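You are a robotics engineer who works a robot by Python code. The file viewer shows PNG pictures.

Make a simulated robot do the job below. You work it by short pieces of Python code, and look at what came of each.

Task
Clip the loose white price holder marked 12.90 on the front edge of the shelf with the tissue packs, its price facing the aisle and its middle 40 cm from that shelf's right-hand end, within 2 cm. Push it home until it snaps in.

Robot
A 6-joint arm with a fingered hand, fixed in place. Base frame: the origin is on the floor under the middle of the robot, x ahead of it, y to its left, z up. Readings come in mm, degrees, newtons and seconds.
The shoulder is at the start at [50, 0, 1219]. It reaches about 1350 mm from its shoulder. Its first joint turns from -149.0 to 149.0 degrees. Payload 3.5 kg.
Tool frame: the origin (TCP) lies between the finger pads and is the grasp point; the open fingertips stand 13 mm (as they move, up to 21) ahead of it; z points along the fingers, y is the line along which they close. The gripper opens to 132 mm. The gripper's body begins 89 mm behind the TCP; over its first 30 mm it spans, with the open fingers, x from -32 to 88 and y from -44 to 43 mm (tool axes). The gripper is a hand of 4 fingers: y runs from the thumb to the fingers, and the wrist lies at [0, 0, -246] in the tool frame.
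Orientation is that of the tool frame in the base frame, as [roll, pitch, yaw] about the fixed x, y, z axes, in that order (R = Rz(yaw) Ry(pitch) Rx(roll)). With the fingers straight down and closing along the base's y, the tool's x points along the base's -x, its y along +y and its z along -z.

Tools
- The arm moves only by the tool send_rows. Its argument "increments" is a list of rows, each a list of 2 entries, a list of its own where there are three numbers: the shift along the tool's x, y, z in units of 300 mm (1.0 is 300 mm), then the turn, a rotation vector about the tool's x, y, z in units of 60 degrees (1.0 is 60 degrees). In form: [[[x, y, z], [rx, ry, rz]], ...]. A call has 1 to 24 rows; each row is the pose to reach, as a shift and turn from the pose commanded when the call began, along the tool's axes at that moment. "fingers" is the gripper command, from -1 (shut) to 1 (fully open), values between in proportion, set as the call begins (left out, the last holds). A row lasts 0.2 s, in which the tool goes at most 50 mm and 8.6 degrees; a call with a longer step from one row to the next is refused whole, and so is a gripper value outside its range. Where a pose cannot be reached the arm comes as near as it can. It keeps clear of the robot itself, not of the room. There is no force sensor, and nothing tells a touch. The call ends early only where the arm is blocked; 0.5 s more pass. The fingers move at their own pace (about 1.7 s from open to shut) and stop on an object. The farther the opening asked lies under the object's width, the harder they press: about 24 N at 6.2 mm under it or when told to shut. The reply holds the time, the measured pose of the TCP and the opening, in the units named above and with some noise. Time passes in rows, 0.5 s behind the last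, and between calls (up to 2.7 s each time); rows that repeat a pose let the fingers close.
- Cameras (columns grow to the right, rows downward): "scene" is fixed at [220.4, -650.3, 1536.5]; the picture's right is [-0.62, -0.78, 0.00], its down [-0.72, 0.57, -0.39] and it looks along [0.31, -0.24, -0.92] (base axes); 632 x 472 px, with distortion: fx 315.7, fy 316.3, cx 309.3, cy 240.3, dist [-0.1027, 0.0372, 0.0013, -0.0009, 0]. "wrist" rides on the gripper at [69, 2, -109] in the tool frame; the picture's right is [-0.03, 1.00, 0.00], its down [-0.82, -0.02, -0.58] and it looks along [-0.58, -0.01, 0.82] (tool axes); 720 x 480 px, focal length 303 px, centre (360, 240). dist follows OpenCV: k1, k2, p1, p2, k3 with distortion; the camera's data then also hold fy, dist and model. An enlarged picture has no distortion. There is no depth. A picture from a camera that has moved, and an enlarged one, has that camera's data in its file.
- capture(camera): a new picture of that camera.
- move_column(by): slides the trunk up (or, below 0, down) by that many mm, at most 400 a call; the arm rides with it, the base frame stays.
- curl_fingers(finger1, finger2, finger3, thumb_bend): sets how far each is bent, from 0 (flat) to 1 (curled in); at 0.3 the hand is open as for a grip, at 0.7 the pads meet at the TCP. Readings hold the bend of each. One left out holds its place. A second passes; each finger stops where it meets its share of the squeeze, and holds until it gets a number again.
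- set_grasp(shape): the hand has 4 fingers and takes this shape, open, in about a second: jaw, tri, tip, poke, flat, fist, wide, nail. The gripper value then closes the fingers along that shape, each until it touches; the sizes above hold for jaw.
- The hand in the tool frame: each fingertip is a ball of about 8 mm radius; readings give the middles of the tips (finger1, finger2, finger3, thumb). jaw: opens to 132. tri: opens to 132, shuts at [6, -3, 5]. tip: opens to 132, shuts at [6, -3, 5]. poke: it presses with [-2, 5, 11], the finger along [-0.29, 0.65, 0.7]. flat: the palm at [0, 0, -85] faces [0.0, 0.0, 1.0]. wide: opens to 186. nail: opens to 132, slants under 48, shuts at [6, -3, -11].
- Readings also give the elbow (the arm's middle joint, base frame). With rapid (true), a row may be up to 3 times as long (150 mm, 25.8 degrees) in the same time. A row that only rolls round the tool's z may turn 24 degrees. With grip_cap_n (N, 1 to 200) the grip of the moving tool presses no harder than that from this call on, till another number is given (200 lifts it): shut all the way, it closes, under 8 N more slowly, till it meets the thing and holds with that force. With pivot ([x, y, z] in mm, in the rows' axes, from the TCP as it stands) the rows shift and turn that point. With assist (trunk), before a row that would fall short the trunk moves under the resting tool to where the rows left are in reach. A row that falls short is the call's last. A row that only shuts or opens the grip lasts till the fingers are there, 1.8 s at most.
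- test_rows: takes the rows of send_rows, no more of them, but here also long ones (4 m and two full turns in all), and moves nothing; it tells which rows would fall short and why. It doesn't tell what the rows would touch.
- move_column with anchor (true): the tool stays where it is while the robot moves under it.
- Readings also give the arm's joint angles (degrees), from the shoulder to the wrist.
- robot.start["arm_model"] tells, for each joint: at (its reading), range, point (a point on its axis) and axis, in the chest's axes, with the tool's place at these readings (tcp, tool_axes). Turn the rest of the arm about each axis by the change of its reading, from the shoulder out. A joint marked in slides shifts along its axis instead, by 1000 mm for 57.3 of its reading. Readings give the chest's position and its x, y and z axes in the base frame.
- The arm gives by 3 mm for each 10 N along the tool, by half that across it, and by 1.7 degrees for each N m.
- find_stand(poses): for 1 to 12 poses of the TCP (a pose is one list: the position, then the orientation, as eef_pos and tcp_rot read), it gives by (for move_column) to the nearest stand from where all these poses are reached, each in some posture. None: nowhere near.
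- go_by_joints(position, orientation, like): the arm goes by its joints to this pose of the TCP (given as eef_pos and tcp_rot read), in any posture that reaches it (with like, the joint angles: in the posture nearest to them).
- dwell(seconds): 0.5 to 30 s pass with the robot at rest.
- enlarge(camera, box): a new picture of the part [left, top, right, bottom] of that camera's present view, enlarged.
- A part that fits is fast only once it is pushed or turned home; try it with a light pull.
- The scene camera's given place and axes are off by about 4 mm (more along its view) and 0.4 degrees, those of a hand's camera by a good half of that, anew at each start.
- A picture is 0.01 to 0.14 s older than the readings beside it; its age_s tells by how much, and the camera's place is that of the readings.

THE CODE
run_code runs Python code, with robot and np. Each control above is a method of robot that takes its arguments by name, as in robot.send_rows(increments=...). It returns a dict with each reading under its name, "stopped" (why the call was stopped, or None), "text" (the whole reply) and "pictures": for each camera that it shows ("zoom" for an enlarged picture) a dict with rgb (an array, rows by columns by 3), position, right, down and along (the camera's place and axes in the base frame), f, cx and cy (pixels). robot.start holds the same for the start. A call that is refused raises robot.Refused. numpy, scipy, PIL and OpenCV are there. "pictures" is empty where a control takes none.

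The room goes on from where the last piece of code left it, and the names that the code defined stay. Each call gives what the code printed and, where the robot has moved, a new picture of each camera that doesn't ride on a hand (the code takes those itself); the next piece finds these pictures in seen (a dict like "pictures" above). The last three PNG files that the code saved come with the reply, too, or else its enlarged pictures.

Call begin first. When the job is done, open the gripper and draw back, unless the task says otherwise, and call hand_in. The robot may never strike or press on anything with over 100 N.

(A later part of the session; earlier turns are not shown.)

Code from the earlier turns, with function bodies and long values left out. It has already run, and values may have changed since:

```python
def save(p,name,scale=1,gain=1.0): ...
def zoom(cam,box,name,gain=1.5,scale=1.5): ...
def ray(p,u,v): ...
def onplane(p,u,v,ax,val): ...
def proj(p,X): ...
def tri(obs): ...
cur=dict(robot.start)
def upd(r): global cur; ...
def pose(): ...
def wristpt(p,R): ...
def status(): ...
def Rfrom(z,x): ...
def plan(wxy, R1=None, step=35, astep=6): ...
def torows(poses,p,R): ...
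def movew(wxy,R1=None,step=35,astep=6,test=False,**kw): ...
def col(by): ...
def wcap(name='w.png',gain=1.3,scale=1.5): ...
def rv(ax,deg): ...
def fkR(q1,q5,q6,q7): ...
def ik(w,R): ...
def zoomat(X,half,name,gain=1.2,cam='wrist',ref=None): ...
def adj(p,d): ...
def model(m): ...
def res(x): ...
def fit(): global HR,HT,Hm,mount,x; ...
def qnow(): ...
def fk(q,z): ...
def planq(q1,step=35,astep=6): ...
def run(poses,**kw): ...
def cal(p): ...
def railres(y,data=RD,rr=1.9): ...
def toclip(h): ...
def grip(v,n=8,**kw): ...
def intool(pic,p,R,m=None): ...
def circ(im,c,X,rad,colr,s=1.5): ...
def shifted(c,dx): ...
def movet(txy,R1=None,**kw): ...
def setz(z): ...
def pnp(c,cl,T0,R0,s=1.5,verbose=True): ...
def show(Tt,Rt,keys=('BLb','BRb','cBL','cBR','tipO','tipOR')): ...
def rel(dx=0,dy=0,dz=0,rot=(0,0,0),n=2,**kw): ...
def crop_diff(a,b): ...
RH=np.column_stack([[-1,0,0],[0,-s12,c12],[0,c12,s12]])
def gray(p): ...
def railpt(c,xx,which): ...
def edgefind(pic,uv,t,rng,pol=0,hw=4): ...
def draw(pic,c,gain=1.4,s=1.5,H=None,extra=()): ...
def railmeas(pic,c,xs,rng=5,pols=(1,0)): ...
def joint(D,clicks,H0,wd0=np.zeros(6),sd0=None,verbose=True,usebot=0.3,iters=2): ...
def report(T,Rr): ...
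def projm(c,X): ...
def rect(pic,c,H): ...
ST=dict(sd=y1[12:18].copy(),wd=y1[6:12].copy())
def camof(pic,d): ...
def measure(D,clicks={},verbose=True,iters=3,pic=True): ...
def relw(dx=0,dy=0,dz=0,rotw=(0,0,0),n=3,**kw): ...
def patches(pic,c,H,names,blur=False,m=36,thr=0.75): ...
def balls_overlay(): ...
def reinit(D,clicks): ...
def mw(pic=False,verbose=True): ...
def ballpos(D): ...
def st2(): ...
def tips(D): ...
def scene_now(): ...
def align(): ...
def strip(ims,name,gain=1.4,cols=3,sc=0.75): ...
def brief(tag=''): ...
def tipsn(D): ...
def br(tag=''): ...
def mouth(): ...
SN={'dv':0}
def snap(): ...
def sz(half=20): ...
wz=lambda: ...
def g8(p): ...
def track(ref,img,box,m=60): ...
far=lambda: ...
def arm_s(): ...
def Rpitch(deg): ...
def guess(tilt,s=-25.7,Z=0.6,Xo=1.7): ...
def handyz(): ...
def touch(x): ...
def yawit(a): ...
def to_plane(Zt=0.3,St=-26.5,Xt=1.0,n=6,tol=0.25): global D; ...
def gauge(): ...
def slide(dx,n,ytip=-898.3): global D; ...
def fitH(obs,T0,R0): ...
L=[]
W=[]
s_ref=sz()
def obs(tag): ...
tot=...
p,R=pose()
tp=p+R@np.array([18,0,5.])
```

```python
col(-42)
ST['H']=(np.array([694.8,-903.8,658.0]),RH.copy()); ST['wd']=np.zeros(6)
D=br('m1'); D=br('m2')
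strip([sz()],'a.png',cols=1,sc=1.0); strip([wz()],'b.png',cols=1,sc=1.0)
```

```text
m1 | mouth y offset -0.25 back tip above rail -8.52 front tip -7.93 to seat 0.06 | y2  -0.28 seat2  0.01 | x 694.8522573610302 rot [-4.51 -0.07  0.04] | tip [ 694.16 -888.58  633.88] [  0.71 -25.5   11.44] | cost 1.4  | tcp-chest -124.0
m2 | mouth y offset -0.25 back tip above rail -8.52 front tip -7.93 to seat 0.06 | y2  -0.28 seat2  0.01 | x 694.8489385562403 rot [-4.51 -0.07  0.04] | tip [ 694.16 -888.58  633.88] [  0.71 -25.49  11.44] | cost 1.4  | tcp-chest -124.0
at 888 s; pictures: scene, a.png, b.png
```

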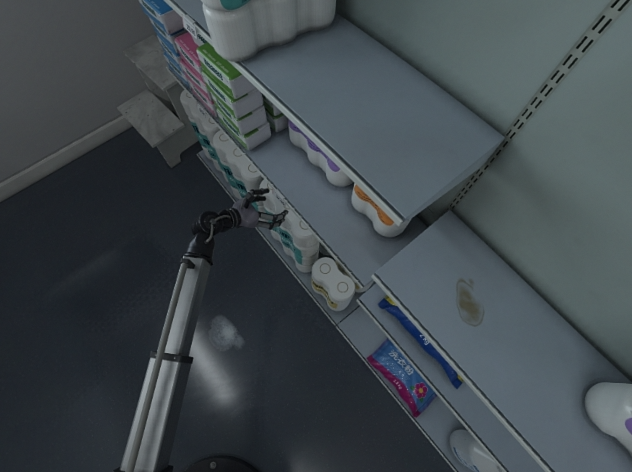

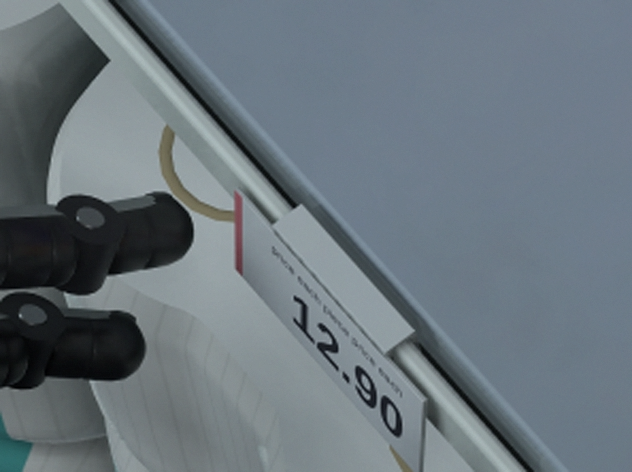

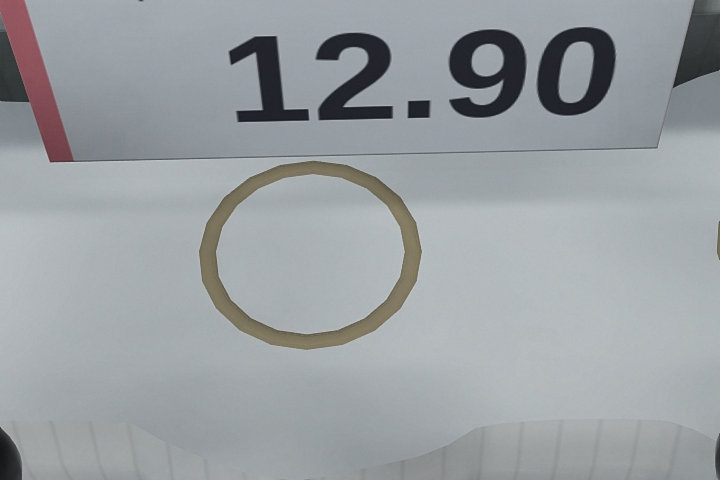

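```python
D=to_plane(0.3,-26.5,1.0)
grip(-1,n=18,grip_cap_n=3); st2(); D=br('pinched')
for k in range(3):
    col(1.5); D=br('up'); print(gauge())
strip([sz()],'a.png',cols=1,sc=1.0)
```

```text
adj | mouth y offset -0.32 back tip above rail -8.55 front tip -7.97 to seat 0.03 | y2  -0.26 seat2  0.05 | x 694.4525963845347 rot [-4.56  0.04 -0.08] | tip [ 693.38 -897.83  633.9 ] [  1.06 -24.28   2.31] | cost 1.7  | tcp-chest -123.8
adj | mouth y offset -0.29 back tip above rail -8.53 front tip -7.94 to seat 0.06 | y2  -0.28 seat2  0.03 | x 695.8166252251034 rot [-4.48 -0.03 -0.02] | tip [ 694.2  -899.88  631.78] [  1.63 -26.12  -0.04] | cost 1.9  | tcp-chest -124.4
adj | mouth y offset -0.29 back tip above rail -8.54 front tip -7.95 to seat 0.05 | y2  -0.28 seat2  0.03 | x 695.7638017056316 rot [-4.49 -0.02 -0.02] | tip [ 694.14 -900.19  632.06] [  1.63 -25.8   -0.3 ] | cost 1.8  | tcp-chest -124.4
adj | mouth y offset -0.30 back tip above rail -8.54 front tip -7.96 to seat 0.04 | y2  -0.27 seat2  0.04 | x 694.9942572018599 rot [-4.56 -0.   -0.04] | tip [ 693.41 -899.31  632.07] [  1.59 -25.89   0.6 ] | cost 1.6  | tcp-chest -124.7
adj | mouth y offset -0.29 back tip above rail -8.53 front tip -7.95 to seat 0.05 | y2  -0.27 seat2  0.03 | x 695.6565319134984 rot [-4.57 -0.02 -0.04] | tip [ 694.85 -899.97  631.3 ] [  0.82 -26.57  -0.15] | cost 1.8  | tcp-chest -125.7
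adj | mouth y offset -0.29 back tip above rail -8.53 front tip -7.94 to seat 0.05 | y2  -0.26 seat2  0.05 | x 695.6486048204989 rot [-4.57 -0.01 -0.04] | tip [ 694.84 -899.95  631.35] [  0.82 -26.53  -0.13] | cost 1.8  | tcp-chest -125.6
tcp [ 695.  -886.   617.9] rot [179.5, -59.7, -89.7] chest z 743.5 tcp-chest -125.6 q [-49.8, -51.7, 152.1] gap 45.7 [[17.5, 38.0, 4.9], [-17.9, 6.7, 5.2], [-17.7, -5.8, 4.5], [19.3, -44.0, 5.5]]
pinched | mouth y offset 0.19 back tip above rail -8.59 front tip -7.69 to seat 0.18 | y2  -0.24 seat2  -0.02 | x 697.6148258271262 rot [-1.35 -0.28  0.59] | tip [ 694.93 -899.92  631.37] [  2.78 -26.78  -1.47] | cost 1.7  | tcp-chest -125.6
up | mouth y offset 0.21 back tip above rail -7.04 front tip -6.14 to seat 1.72 | y2  -0.25 seat2  1.55 | x 696.8084492293756 rot [-1.36 -0.24  0.62] | tip [ 694.16 -899.77  632.87] [  2.72 -26.86  -1.32] | cost 1.6  | tcp-chest -123.8
0.0
up | mouth y offset 0.28 back tip above rail -5.76 front tip -4.86 to seat 3.00 | y2  -0.24 seat2  2.81 | x 696.7649038771685 rot [-1.27 -0.27  0.7 ] | tip [ 693.95 -899.43  633.91] [  2.88 -27.15  -1.1 ] | cost 1.6  | tcp-chest -124.3
0.0
up | mouth y offset 0.34 back tip above rail -3.94 front tip -2.93 to seat 4.88 | y2  -0.27 seat2  4.62 | x 697.5135641475607 rot [-0.26 -0.35  0.84] | tip [ 694.6  -899.27  636.09] [  3.01 -26.93  -1.24] | cost 1.8  | tcp-chest -123.7
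-0.0001414
at 900 s; pictures: scene, a.png
```

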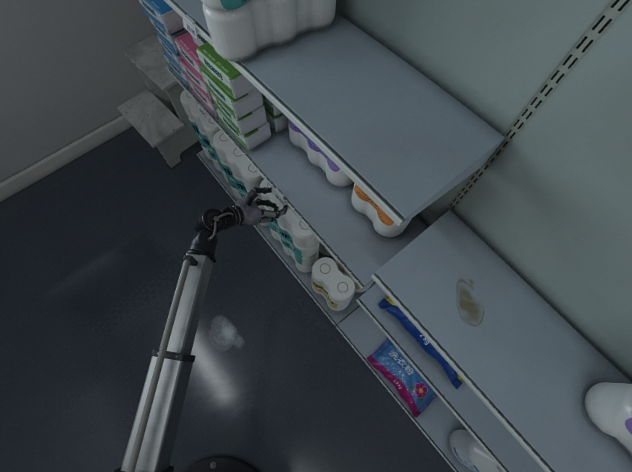

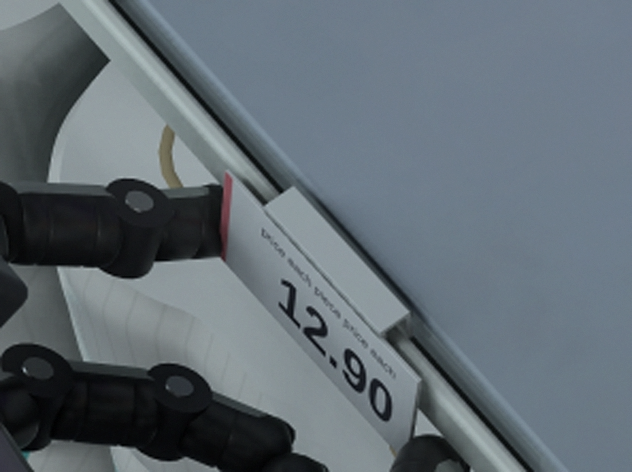

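```python
for k in range(2):
    col(1.2); D=br('up'); print(gauge(), cur['fingertips'])
strip([sz()],'a.png',cols=1,sc=1.0)
```

```text
up | mouth y offset 0.37 back tip above rail -3.75 front tip -2.71 to seat 5.09 | y2  -0.23 seat2  4.86 | x 697.4947503380711 rot [ 0.1  -0.3   0.83] | tip [ 694.58 -899.22  636.48] [  2.99 -26.8   -1.33] | cost 1.7  | tcp-chest -123.2
-0.0001414 [[17.5, 38.0, 4.9], [-17.9, 6.7, 5.2], [-17.7, -5.8, 4.5], [17.7, -43.3, 4.6]]
up | mouth y offset 0.26 back tip above rail -2.61 front tip -1.32 to seat 6.34 | y2  -0.19 seat2  6.16 | x 695.9585979424598 rot [ 2.6  -0.24  0.63] | tip [ 693.53 -898.17  637.92] [  2.49 -27.12  -1.15] | cost 1.7  | tcp-chest -125.4
-7.07e-05 [[17.5, 38.0, 4.9], [-17.9, 6.7, 5.2], [-17.7, -5.8, 4.5], [17.7, -43.3, 4.6]]
at 901 s; pictures: scene, a.png
```

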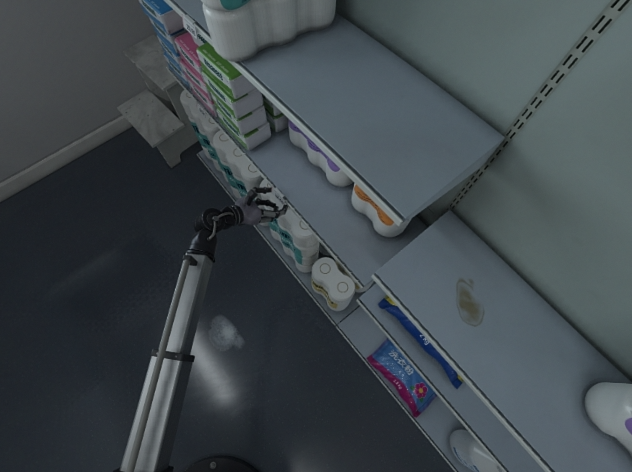

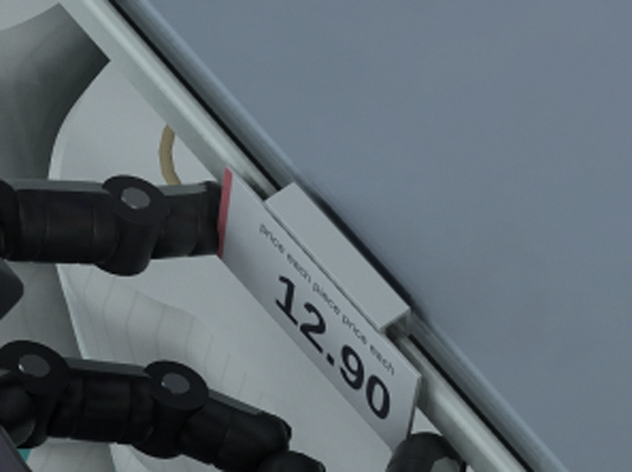

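```python
col(-3.0); D=br('dn'); col(-2.5); D=br('dn'); print(gauge())
```

```text
dn | mouth y offset 0.30 back tip above rail -4.64 front tip -3.61 to seat 4.19 | y2  -0.26 seat2  4.02 | x 697.7001833152617 rot [-0.01 -0.23  0.77] | tip [ 694.74 -899.31  635.39] [  3.01 -27.    -1.38] | cost 1.6  | tcp-chest -124.7
dn | mouth y offset 0.26 back tip above rail -7.10 front tip -6.06 to seat 1.74 | y2  -0.29 seat2  1.53 | x 697.5453206218868 rot [ 0.16 -0.28  0.75] | tip [ 694.45 -899.12  632.79] [  3.17 -27.19  -1.24] | cost 1.6  | tcp-chest -122.3
0.0
at 903 s; pictures: scene, 2446_zoom.png, 2447_zoom.png, 2448_zoom.png
```

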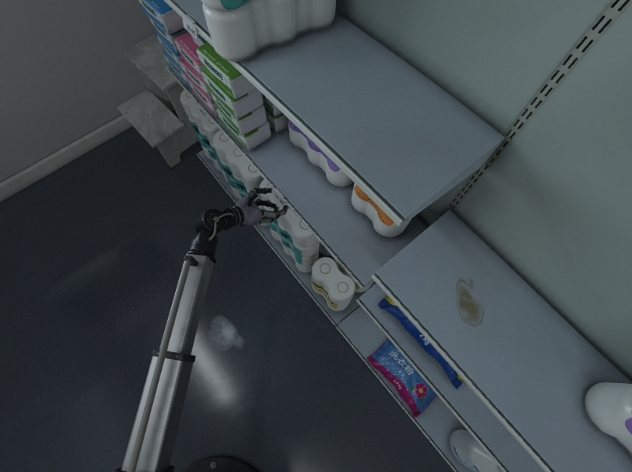

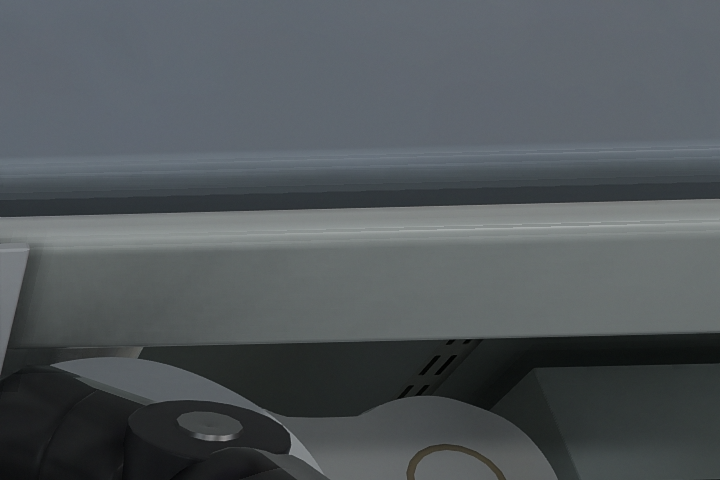

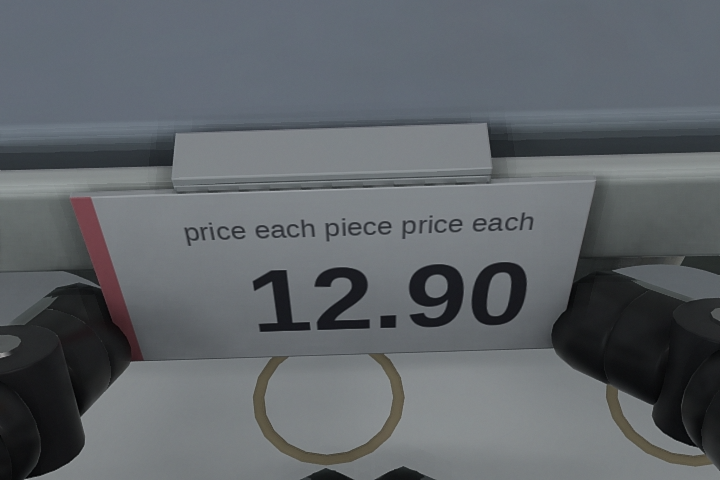

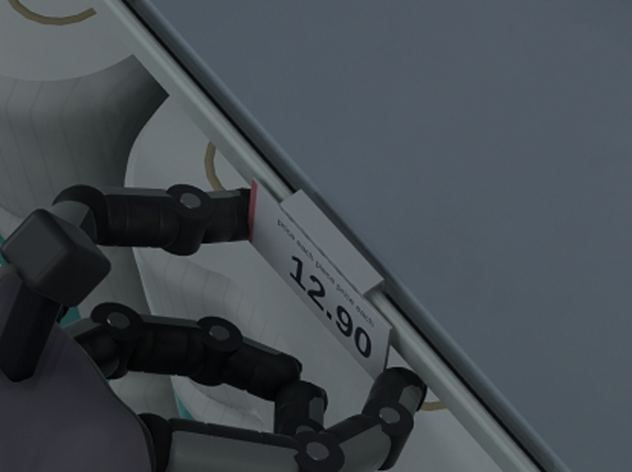

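```python
col(-1.4); D=br('dn')
s_ref=sz(); L=[s_ref]
def sx(): 
    s=sz(); L.append(s); return track(s_ref,s,[290,295,400,420],25)
for k in range(4):
    T,Rr=ST['H']; relw(dx=1.0,n=4); ST['H']=(T+np.array([1.0,0,0]),Rr); D=br('x'); print('   scene',sx(),cur['eef_pos'],cur['fingertips'][0],cur['fingertips'][3])
strip(L,'a.png',cols=3,sc=0.9)
```

```text
dn | mouth y offset 0.38 back tip above rail -8.36 front tip -7.34 to seat 0.47 | y2  -0.26 seat2  0.25 | x 697.5475730369255 rot [-0.17 -0.3   0.87] | tip [ 694.59 -899.46  631.68] [  3.04 -26.91  -1.49] | cost 1.6  | tcp-chest -123.9
x | mouth y offset 0.39 back tip above rail -8.26 front tip -7.22 to seat 0.57 | y2  -0.22 seat2  0.34 | x 697.5737104879886 rot [ 0.09 -0.31  0.82] | tip [ 694.51 -899.36  631.84] [  3.15 -26.89  -1.49] | cost 1.7  | tcp-chest -123.8
   scene [-0.31  0.05  0.99] [694.4, -884.7, 619.0] [17.5, 38.0, 4.9] [17.7, -43.3, 4.6]
x | mouth y offset 0.26 back tip above rail -8.31 front tip -7.25 to seat 0.54 | y2  -0.13 seat2  -0.01 | x 698.2690917221905 rot [ 0.27 -0.75  0.53] | tip [ 695.87 -899.35  631.75] [  2.7  -26.78  -1.52] | cost 1.4  | tcp-chest -123.5
   scene [-2.84 -2.25  0.98] [694.7, -885.4, 619.3] [18.1, 39.1, 5.1] [18.8, -44.8, 5.1]
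x | mouth y offset 0.28 back tip above rail -8.16 front tip -7.11 to seat 0.68 | y2  -0.20 seat2  -0.18 | x 698.57130449272 rot [ 0.17 -1.18  0.65] | tip [ 697.08 -899.23  631.71] [  1.99 -26.84  -1.36] | cost 1.7  | tcp-chest -124.3
   scene [-2.74 -2.44  0.97] [697.3, -885.1, 618.5] [18.1, 39.1, 5.1] [19.6, -43.0, 4.8]
x | mouth y offset 0.29 back tip above rail -8.15 front tip -7.10 to seat 0.68 | y2  -0.20 seat2  -0.18 | x 698.569223525748 rot [ 0.21 -1.18  0.66] | tip [ 697.39 -899.16  631.75] [  1.68 -26.82  -1.31] | cost 1.7  | tcp-chest -124.2
   scene [-2.79 -2.42  0.98] [697.5, -885.0, 618.6] [18.1, 39.1, 5.1] [19.6, -43.0, 4.8]
at 907 s; pictures: scene, a.png
```

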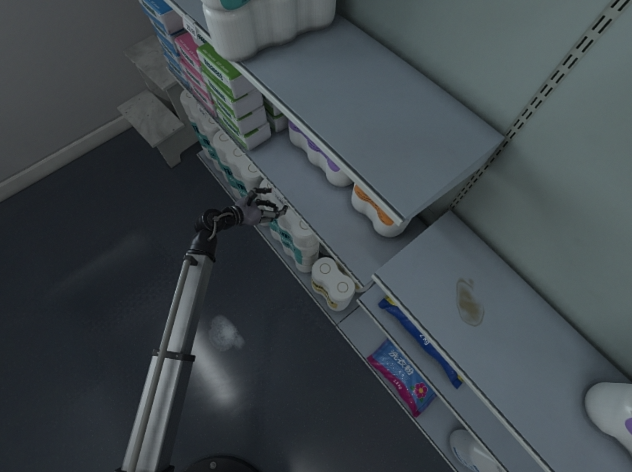

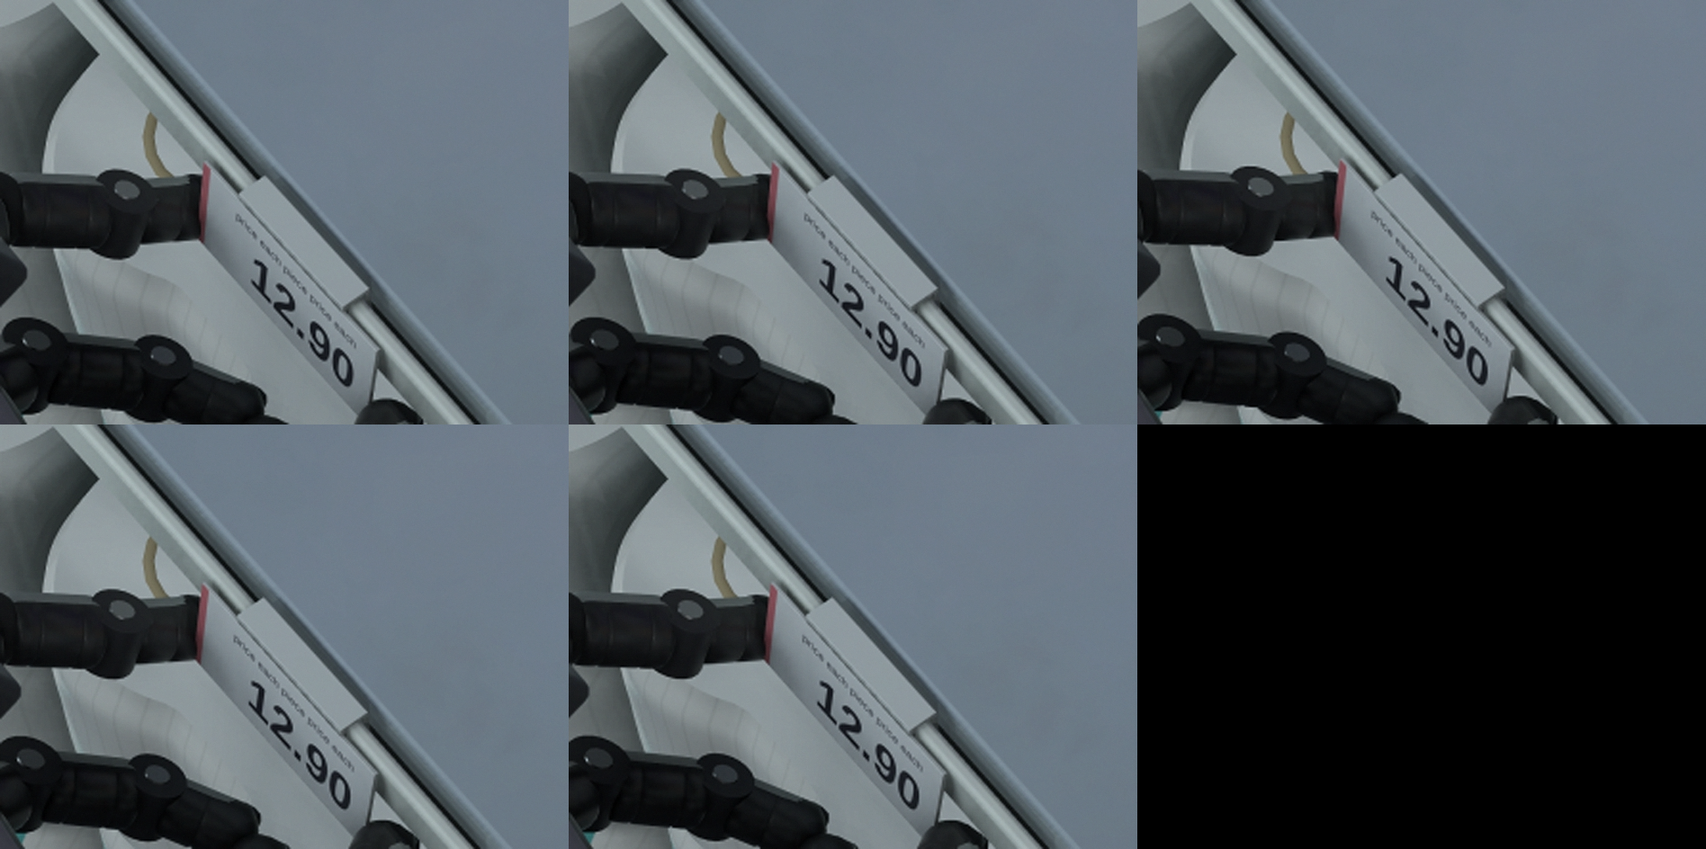

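```python
T,Rr=ST['H']; relw(dx=-1.5,n=4); D=br('x back'); print('   scene',sx(),cur['eef_pos'],cur['fingertips'][0],cur['fingertips'][3])
for k in range(2):
    col(1.3); D=br('up'); print('   scene',sx(),gauge(),cur['eef_pos'],cur['fingertips'][0],cur['fingertips'][3])
strip(L[-3:],'a.png',cols=3,sc=0.9)
```

```text
x back | mouth y offset 0.28 back tip above rail -8.17 front tip -7.12 to seat 0.67 | y2  -0.19 seat2  -0.19 | x 698.5770754034482 rot [ 0.25 -1.17  0.65] | tip [ 697.4  -899.15  631.74] [  1.67 -26.82  -1.31] | cost 1.7  | tcp-chest -124.3
   scene [-2.87 -2.37  0.98] [697.5, -885.0, 618.5] [18.1, 39.1, 5.1] [19.6, -43.0, 4.8]
up | mouth y offset 0.25 back tip above rail -8.23 front tip -7.18 to seat 0.61 | y2  -0.19 seat2  -0.18 | x 698.5002849429508 rot [ 0.21 -1.08  0.61] | tip [ 697.16 -898.84  631.98] [  1.78 -26.63  -0.92] | cost 1.7  | tcp-chest -124.2
   scene [-2.88 -2.39  0.98] -7.07e-05 [697.2, -884.7, 618.6] [18.1, 39.1, 5.1] [19.6, -43.0, 4.8]
up | mouth y offset 0.30 back tip above rail -8.22 front tip -7.17 to seat 0.62 | y2  -0.17 seat2  -0.14 | x 698.3495810742345 rot [ 0.24 -1.03  0.64] | tip [ 696.7  -899.06  633.3 ] [  2.04 -25.31  -0.9 ] | cost 1.6  | tcp-chest -124.4
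   scene [-2.91 -2.36  0.98] -0.0002121 [695.7, -885.2, 620.6] [18.1, 39.1, 5.1] [17.7, -43.0, 5.1]
at 909 s; pictures: scene, a.png
```

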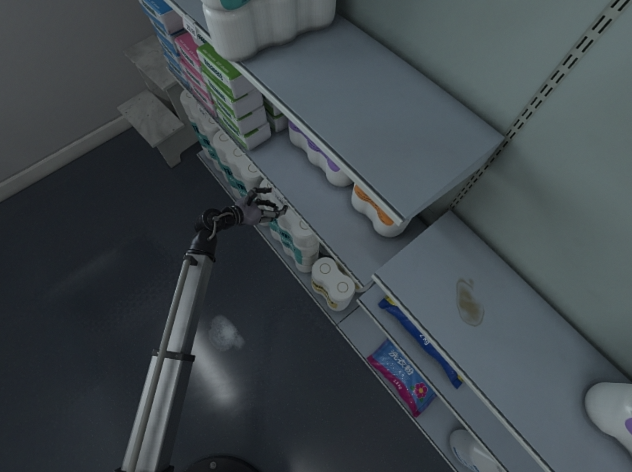

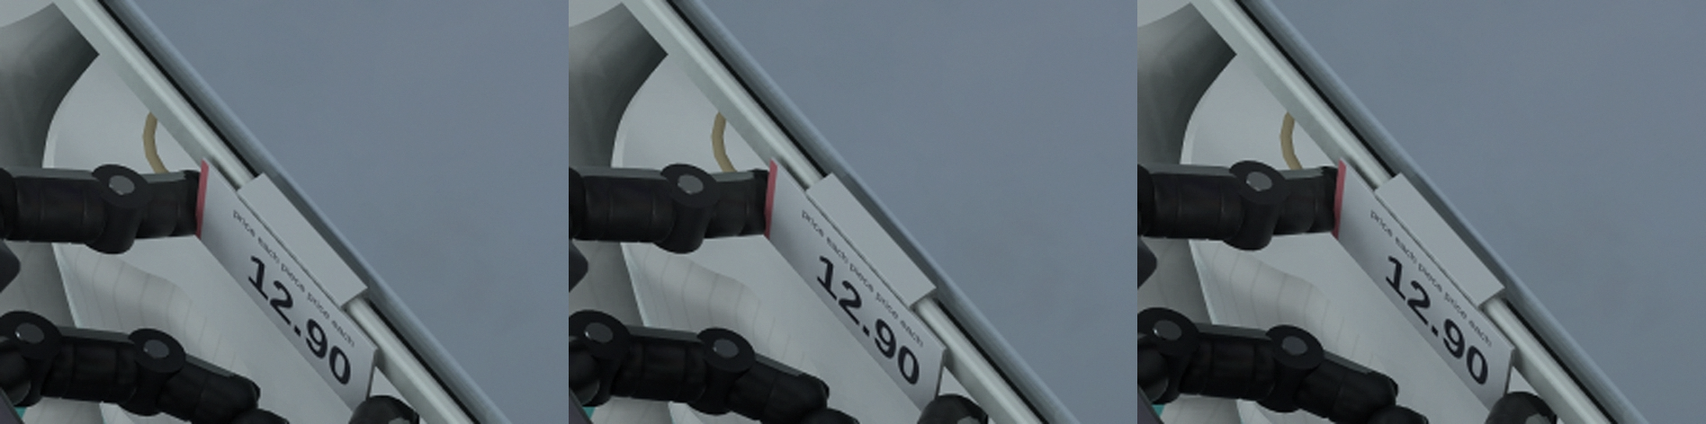

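```python
col(-1.5); grip(0.33,n=12); D=br('released'); print('   scene',sx())
relw(dy=11,n=4); D=br('back'); print('   scene',sx()); Hgrip=(ST['H'][0].copy(),ST['H'][1].copy())
strip([sz()],'a.png',cols=1,sc=1.0); strip([D['wh']],'b.png',cols=1,sc=1.0)
```

```text
released | mouth y offset 0.31 back tip above rail -8.22 front tip -7.18 to seat 0.62 | y2  -0.19 seat2  -0.14 | x 698.5128968872374 rot [ 0.11 -1.03  0.69] | tip [ 697.37 -898.92  632.75] [  1.55 -25.87  -0.84] | cost 1.6  | tcp-chest -125.1
   scene [-2.84 -2.47  0.97]
back | mouth y offset 0.33 back tip above rail -8.23 front tip -7.19 to seat 0.60 | y2  -0.20 seat2  -0.18 | x 698.6211064850164 rot [ 0.14 -1.07  0.73] | tip [ 696.97 -887.72  632.88] [  1.92 -28.07  10.14] | cost 1.5  | tcp-chest -124.8
   scene [-2.84 -2.48  0.96]
at 915 s; pictures: scene, a.png, b.png
```

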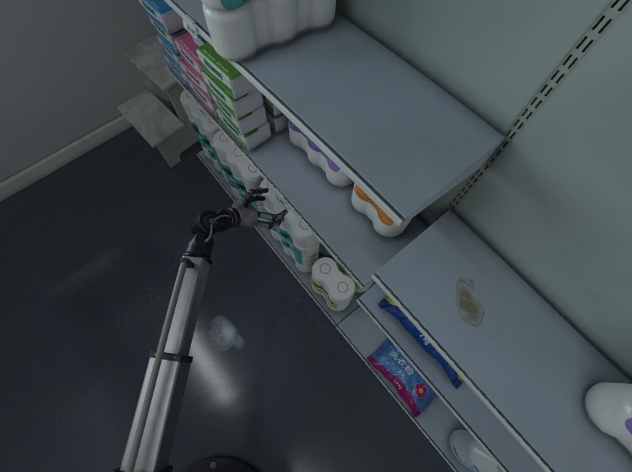

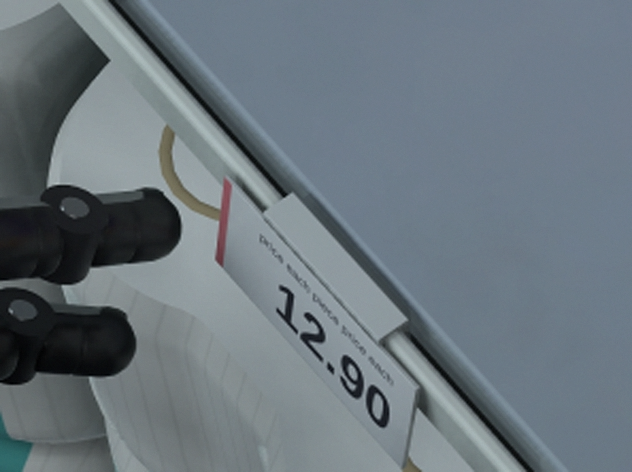

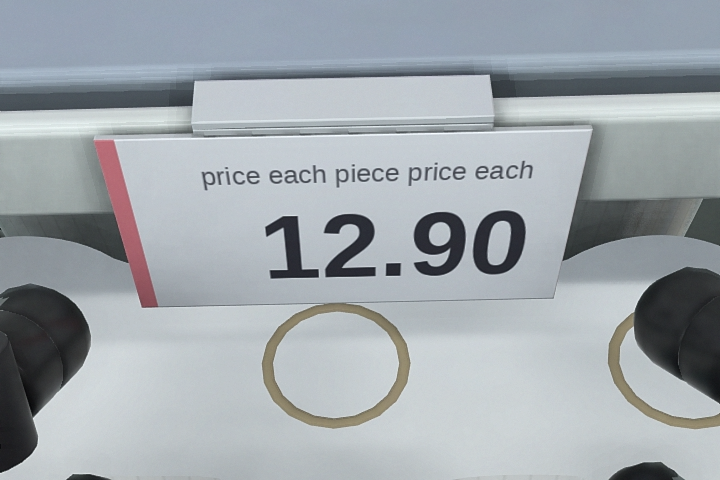

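```python
col(46); grip(-1,n=10,grip_cap_n=200); st2()
p,R=pose(); relw(dx=698.6-p[0],dy=-888.3-p[1],n=5); st2()
s_ref=sz(); w_ref=wz(); strip([s_ref],'a.png',cols=1,sc=1.0); strip([w_ref],'b.png',cols=1,sc=1.0)
```

```text
tcp [ 696.3 -873.6  665.1] rot [179.5, -59.8, -89.6] chest z 789.1 tcp-chest -124.0 q [-50.4, -52.1, 152.7] gap 0.3 [[18.2, 4.0, 5.0], [-18.8, 5.3, 4.7], [-17.8, -3.6, 4.7], [18.4, -6.0, 4.3]]
tcp [ 699.8 -887.7  665. ] rot [179.4, -59.7, -89.7] chest z 789.1 tcp-chest -124.1 q [-50.1, -51.7, 152.3] gap 0.3 [[18.2, 4.0, 5.0], [-18.8, 5.3, 4.7], [-17.8, -3.6, 4.7], [18.4, -6.0, 4.3]]
at 923 s; pictures: scene, a.png, b.png
```

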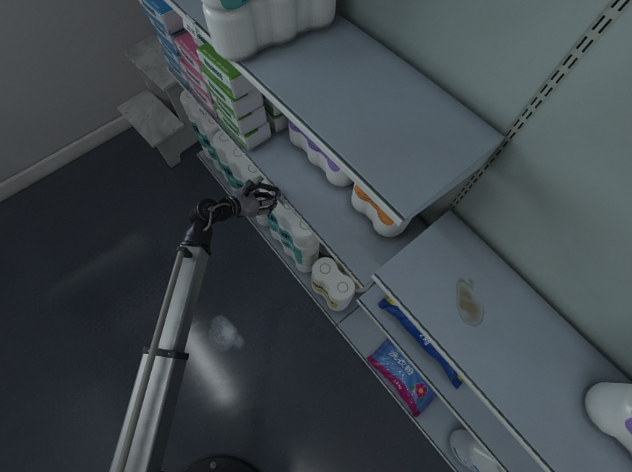

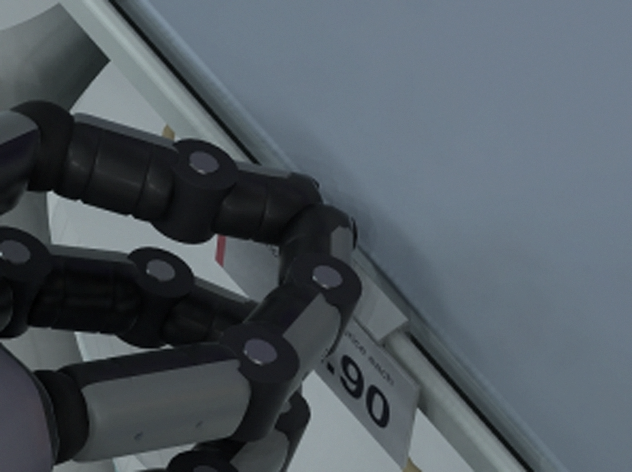

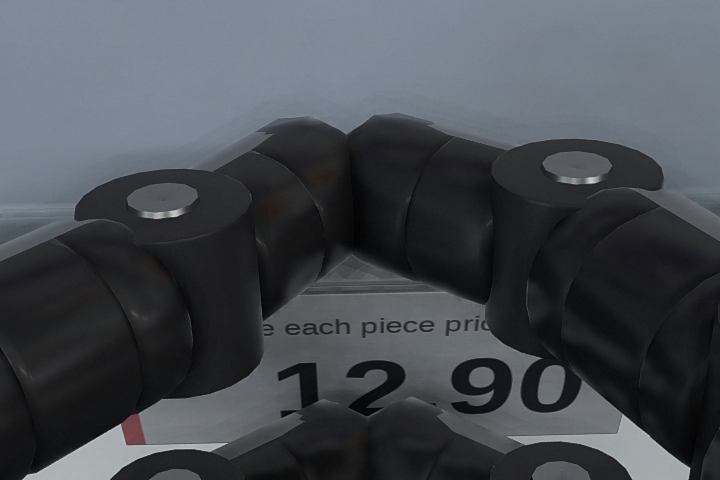

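```python
L=[];W=[];tot=0
def obs(tag):
    s,w=sz(),wz(); L.append(s); W.append(w); p,R=pose()
    print(tag,'tot %.1f'%tot,'tcp',p,cur['tcp_rot'],'gauge %.4f'%gauge(),'| plate 0',track(s_ref,s,[362,385,415,450],15),'clip end',track(s_ref,s,[380,305,420,350],10),cur['stopped'])
col(-6); tot+=6; obs('d')
p,R=pose()
if abs(p[1]+888.3)>0.7: relw(dy=-888.3-p[1]); obs('y')
for k in range(10):
    if gauge()>0.0024: break
    col(-1.6); tot+=1.6; obs('d')
strip(L[-6:],'a.png',cols=3,sc=0.9); strip(W[-3:],'b.png',cols=3,sc=0.7)
```

```text
d tot 6.0 tcp [ 699.6 -888.2  659.6] [179.5, -59.9, -89.6] gauge 0.0000 | plate 0 [-0.01 -0.01  0.99] clip end [ 0.08 -0.04  0.99] None
d tot 7.6 tcp [ 699.8 -888.   659.2] [179.5, -59.6, -89.6] gauge 0.0000 | plate 0 [-0.01 -0.01  0.99] clip end [ 0.08 -0.04  0.99] None
d tot 9.2 tcp [ 699.8 -888.   657.7] [179.5, -59.6, -89.6] gauge 0.0000 | plate 0 [-0.01 -0.04  0.99] clip end [ 0.07 -0.02  0.99] None
d tot 10.8 tcp [ 698.9 -887.7  655.1] [179.5, -59.6, -89.7] gauge 0.0001 | plate 0 [ 0.01 -0.04  0.99] clip end [0.04 0.02 0.99] None
d tot 12.4 tcp [ 699.9 -888.7  654.9] [179.4, -60.0, -89.5] gauge 0.0004 | plate 0 [0.75 1.14 0.97] clip end [-0.14  0.23  0.98] None
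d tot 14.0 tcp [ 699.6 -888.8  654.4] [179.2, -60.2, -89.3] gauge 0.0010 | plate 0 [1.05 1.23 0.97] clip end [-0.11  0.36  0.97] None
d tot 15.6 tcp [ 698.9 -887.6  655.7] [179.3, -60.5, -89.3] gauge 0.0013 | plate 0 [0.77 1.77 0.97] clip end [-0.1   0.36  0.96] None
d tot 17.2 tcp [ 698.5 -887.9  655.2] [179.2, -60.9, -89.3] gauge 0.0021 | plate 0 [0.76 1.94 0.97] clip end [-0.05  0.43  0.95] None
d tot 18.8 tcp [ 699.2 -890.   653.3] [179.2, -61.0, -89.4] gauge 0.0023 | plate 0 [0.79 1.97 0.97] clip end [-0.03  0.42  0.94] None
d tot 20.4 tcp [ 699.3 -889.9  653.4] [179.1, -60.9, -89.1] gauge 0.0027 | plate 0 [0.91 1.89 0.97] clip end [-0.06  0.44  0.94] None
at 929 s; pictures: scene, a.png, b.png
```

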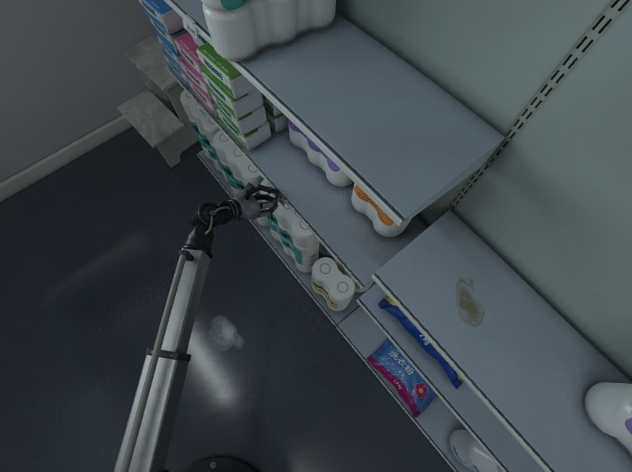

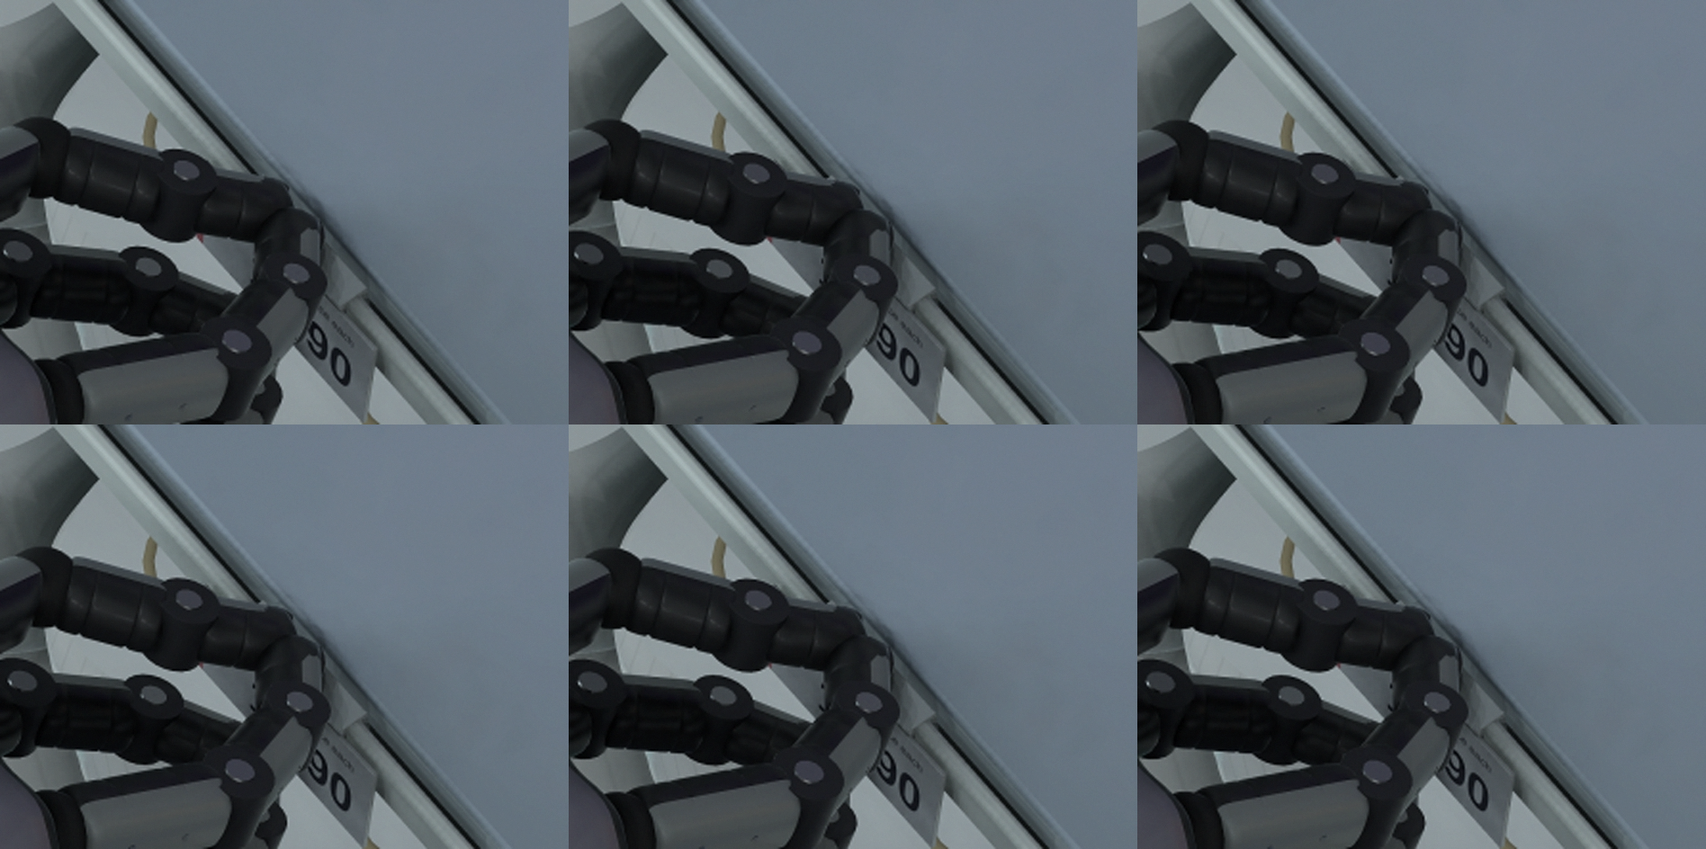

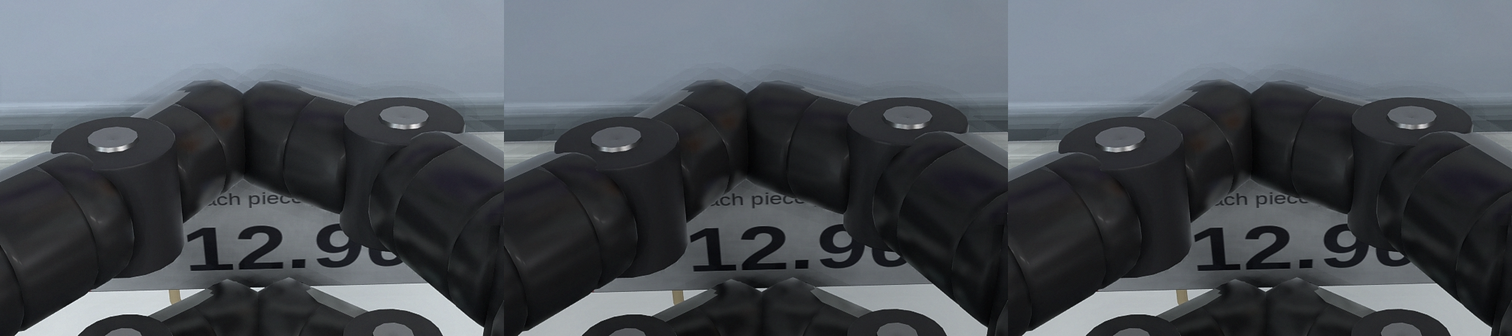

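```python
for k in range(4):
    col(4); tot-=4; obs('u')
col(3); relw(dy=15); grip(0.33); obs('off')
p,R=pose(); tp=p+R@np.array([18,0,5.]); col(634-tp[2])
ST['H']=(np.array([698.5,-903.8,658.0]),RH.copy()); ST['wd']=np.zeros(6)
D=br('m1'); D=br('m2')
strip([sz()],'a.png',cols=1,sc=1.0); strip([D['wh']],'b.png',cols=1,sc=1.0)
```

```text
u tot 16.4 tcp [ 699.5 -889.8  653.5] [179.4, -60.8, -89.5] gauge 0.0015 | plate 0 [1.22 1.56 0.97] clip end [-0.08  0.43  0.95] None
u tot 12.4 tcp [ 699.4 -889.6  654.7] [179.3, -60.4, -89.5] gauge 0.0004 | plate 0 [0.82 1.4  0.97] clip end [-0.12  0.26  0.96] None
u tot 8.4 tcp [ 699.5 -888.9  657.3] [179.5, -60.1, -89.6] gauge 0.0000 | plate 0 [0.83 1.03 0.97] clip end [-0.14  0.06  0.98] None
u tot 4.4 tcp [ 699.4 -888.9  661.7] [179.5, -59.8, -89.7] gauge 0.0001 | plate 0 [0.81 1.1  0.98] clip end [-0.19  0.08  0.99] None
off tot 4.4 tcp [ 700.  -874.4  664. ] [179.5, -59.8, -89.6] gauge 0.0000 | plate 0 [ 1.08 11.66  0.32] clip end [-0.76 -0.27  0.96] None
m1 | mouth y offset 0.25 back tip above rail -9.21 front tip -8.21 to seat -0.39 | y2  -0.18 seat2  -0.43 | x 698.0540658200305 rot [-0.33 -0.06  0.6 ] | tip [ 699.2  -888.23  634.77] [ -1.28 -25.41  10.31] | cost 1.3  | tcp-chest -123.1
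m2 | mouth y offset 0.26 back tip above rail -9.20 front tip -8.21 to seat -0.39 | y2  -0.18 seat2  -0.43 | x 698.0545710435509 rot [-0.33 -0.06  0.6 ] | tip [ 699.2  -888.23  634.77] [ -1.28 -25.41  10.31] | cost 1.3  | tcp-chest -123.1
at 937 s; pictures: scene, a.png, b.png
```

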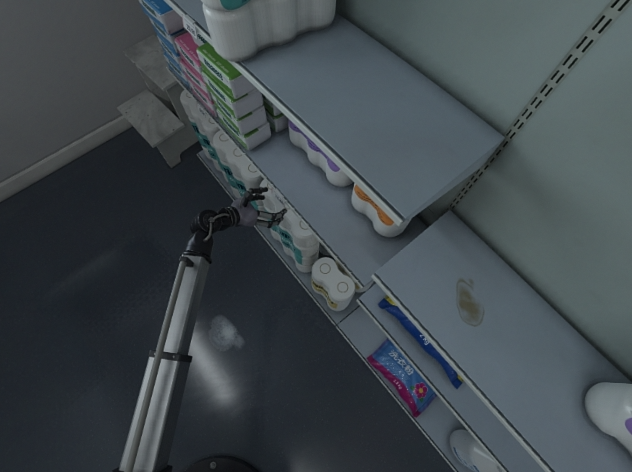

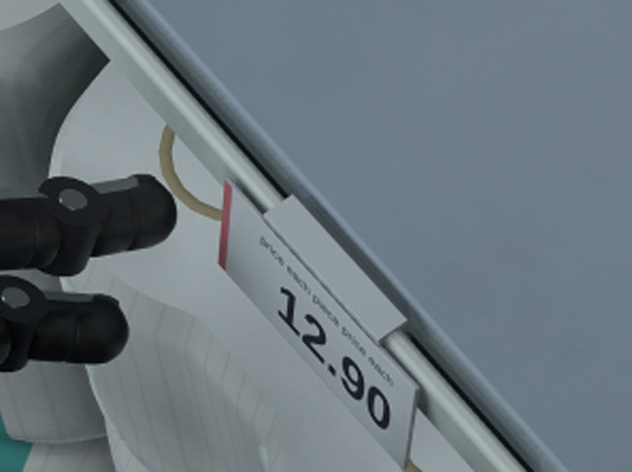

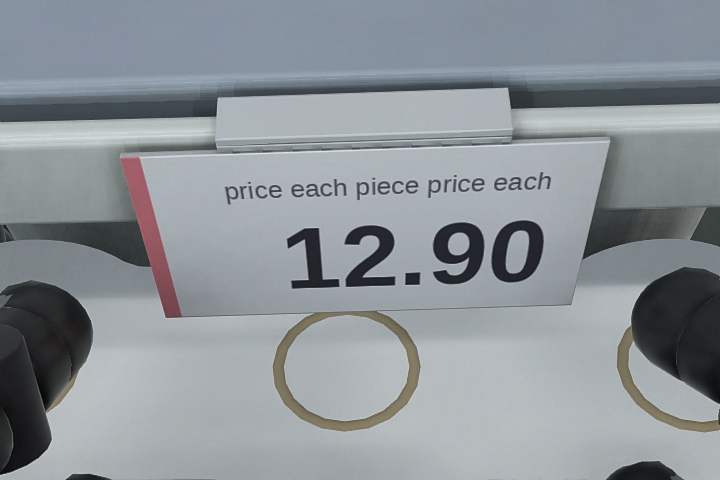

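```python
s_ref=sz(); L=[s_ref]
upd(robot.dwell(seconds=20)); D=br('after 20 s'); s=sz()
print(track(s_ref,s,[275,280,400,440],10), track(s_ref,s,[262,190,320,240],8))
strip([s],'a.png',cols=1,sc=1.0)
```

```text
after 20 s | mouth y offset 0.25 back tip above rail -9.21 front tip -8.22 to seat -0.40 | y2  -0.19 seat2  -0.45 | x 698.0307711080976 rot [-0.33 -0.06  0.6 ] | tip [ 699.32 -887.94  634.44] [ -1.43 -25.78  10.53] | cost 1.4  | tcp-chest -123.2
[ 0. -0.  1.] [ 0.   -0.01  1.  ]
at 957 s; pictures: scene, a.png
```

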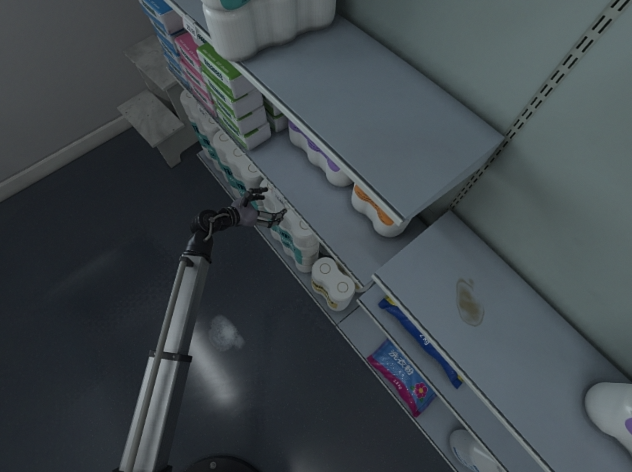

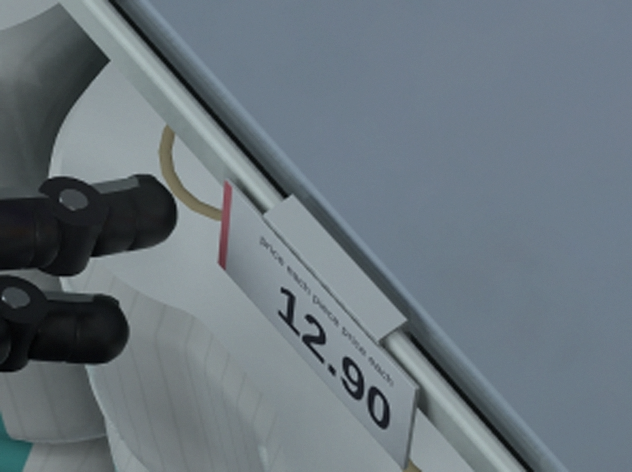

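```python
s_free=s
col(44); grip(-1,n=10,grip_cap_n=200)
p,R=pose(); relw(dx=696.0-p[0],dy=-888.3-p[1],n=5); st2()
p,R=pose(); col(657.5-p[2]); p,R=pose()
if abs(p[1]+888.3)>0.7: relw(dy=-888.3-p[1])
s_ref=sz(); L=[];W=[];tot=0
def obs(tag):
    s=sz(); L.append(s); p,R=pose()
    a=track(s_ref,s,[366,385,418,452],15); b=track(s_ref,s,[385,312,420,350],10)
    print(tag,'tot %.1f'%tot,'tcp',p,cur['tcp_rot'],'gauge %.4f'%gauge(),'| plate 0',a,'clip end',b,'f1',track(s_ref,s,[308,285,350,325],30),cur['stopped']); return a
obs('start')
for k in range(8):
    if gauge()>0.0018: break
    col(-1.6); tot+=1.6; obs('d')
strip(L[-3:],'a.png',cols=3,sc=0.9)
```

```text
tcp [ 697.3 -887.7  665.6] rot [179.6, -59.8, -89.6] chest z 789.9 tcp-chest -124.3 q [-50.0, -51.6, 152.2] gap 0.0 [[18.5, 6.4, 4.7], [-17.6, 4.0, 5.2], [-17.8, -5.0, 5.1], [18.4, -3.3, 3.7]]
start tot 0.0 tcp [ 695.2 -888.1  657.7] [179.4, -59.8, -89.6] gauge 0.0001 | plate 0 [0.   0.01 1.  ] clip end [ 0.02 -0.01  1.  ] f1 [ 0.02 -0.01  1.  ] None
d tot 1.6 tcp [ 697.2 -887.1  655.8] [179.3, -59.7, -89.6] gauge -0.0001 | plate 0 [ 0. -0.  1.] clip end [0.02 0.   0.99] f1 [-1.6   5.87  0.99] None
d tot 3.2 tcp [ 696.3 -886.6  654.9] [179.4, -59.9, -89.5] gauge 0.0005 | plate 0 [-0.06  0.06  1.  ] clip end [0.06 0.01 0.98] f1 [-1.96  8.17  0.99] None
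d tot 4.8 tcp [ 696.3 -886.5  654.9] [179.3, -59.9, -89.5] gauge 0.0006 | plate 0 [-0.06  0.09  1.  ] clip end [0.06 0.03 0.98] f1 [-1.93  8.17  0.99] None
d tot 6.4 tcp [ 696.2 -886.6  654.6] [179.3, -60.2, -89.3] gauge 0.0012 | plate 0 [-0.3   0.32  0.99] clip end [0.03 0.08 0.98] f1 [-1.93  9.3   0.99] None
d tot 8.0 tcp [ 696.9 -887.2  654.7] [179.1, -60.6, -89.1] gauge 0.0016 | plate 0 [-0.39  0.87  0.98] clip end [0.02 0.19 0.97] f1 [-1.8  10.86  0.99] None
d tot 9.6 tcp [ 696.8 -887.3  654.5] [179.0, -60.8, -89.0] gauge 0.0021 | plate 0 [-0.67  0.62  0.98] clip end [0.01 0.23 0.96] f1 [-1.97 11.78  0.99] None
at 969 s; pictures: scene, a.png
```

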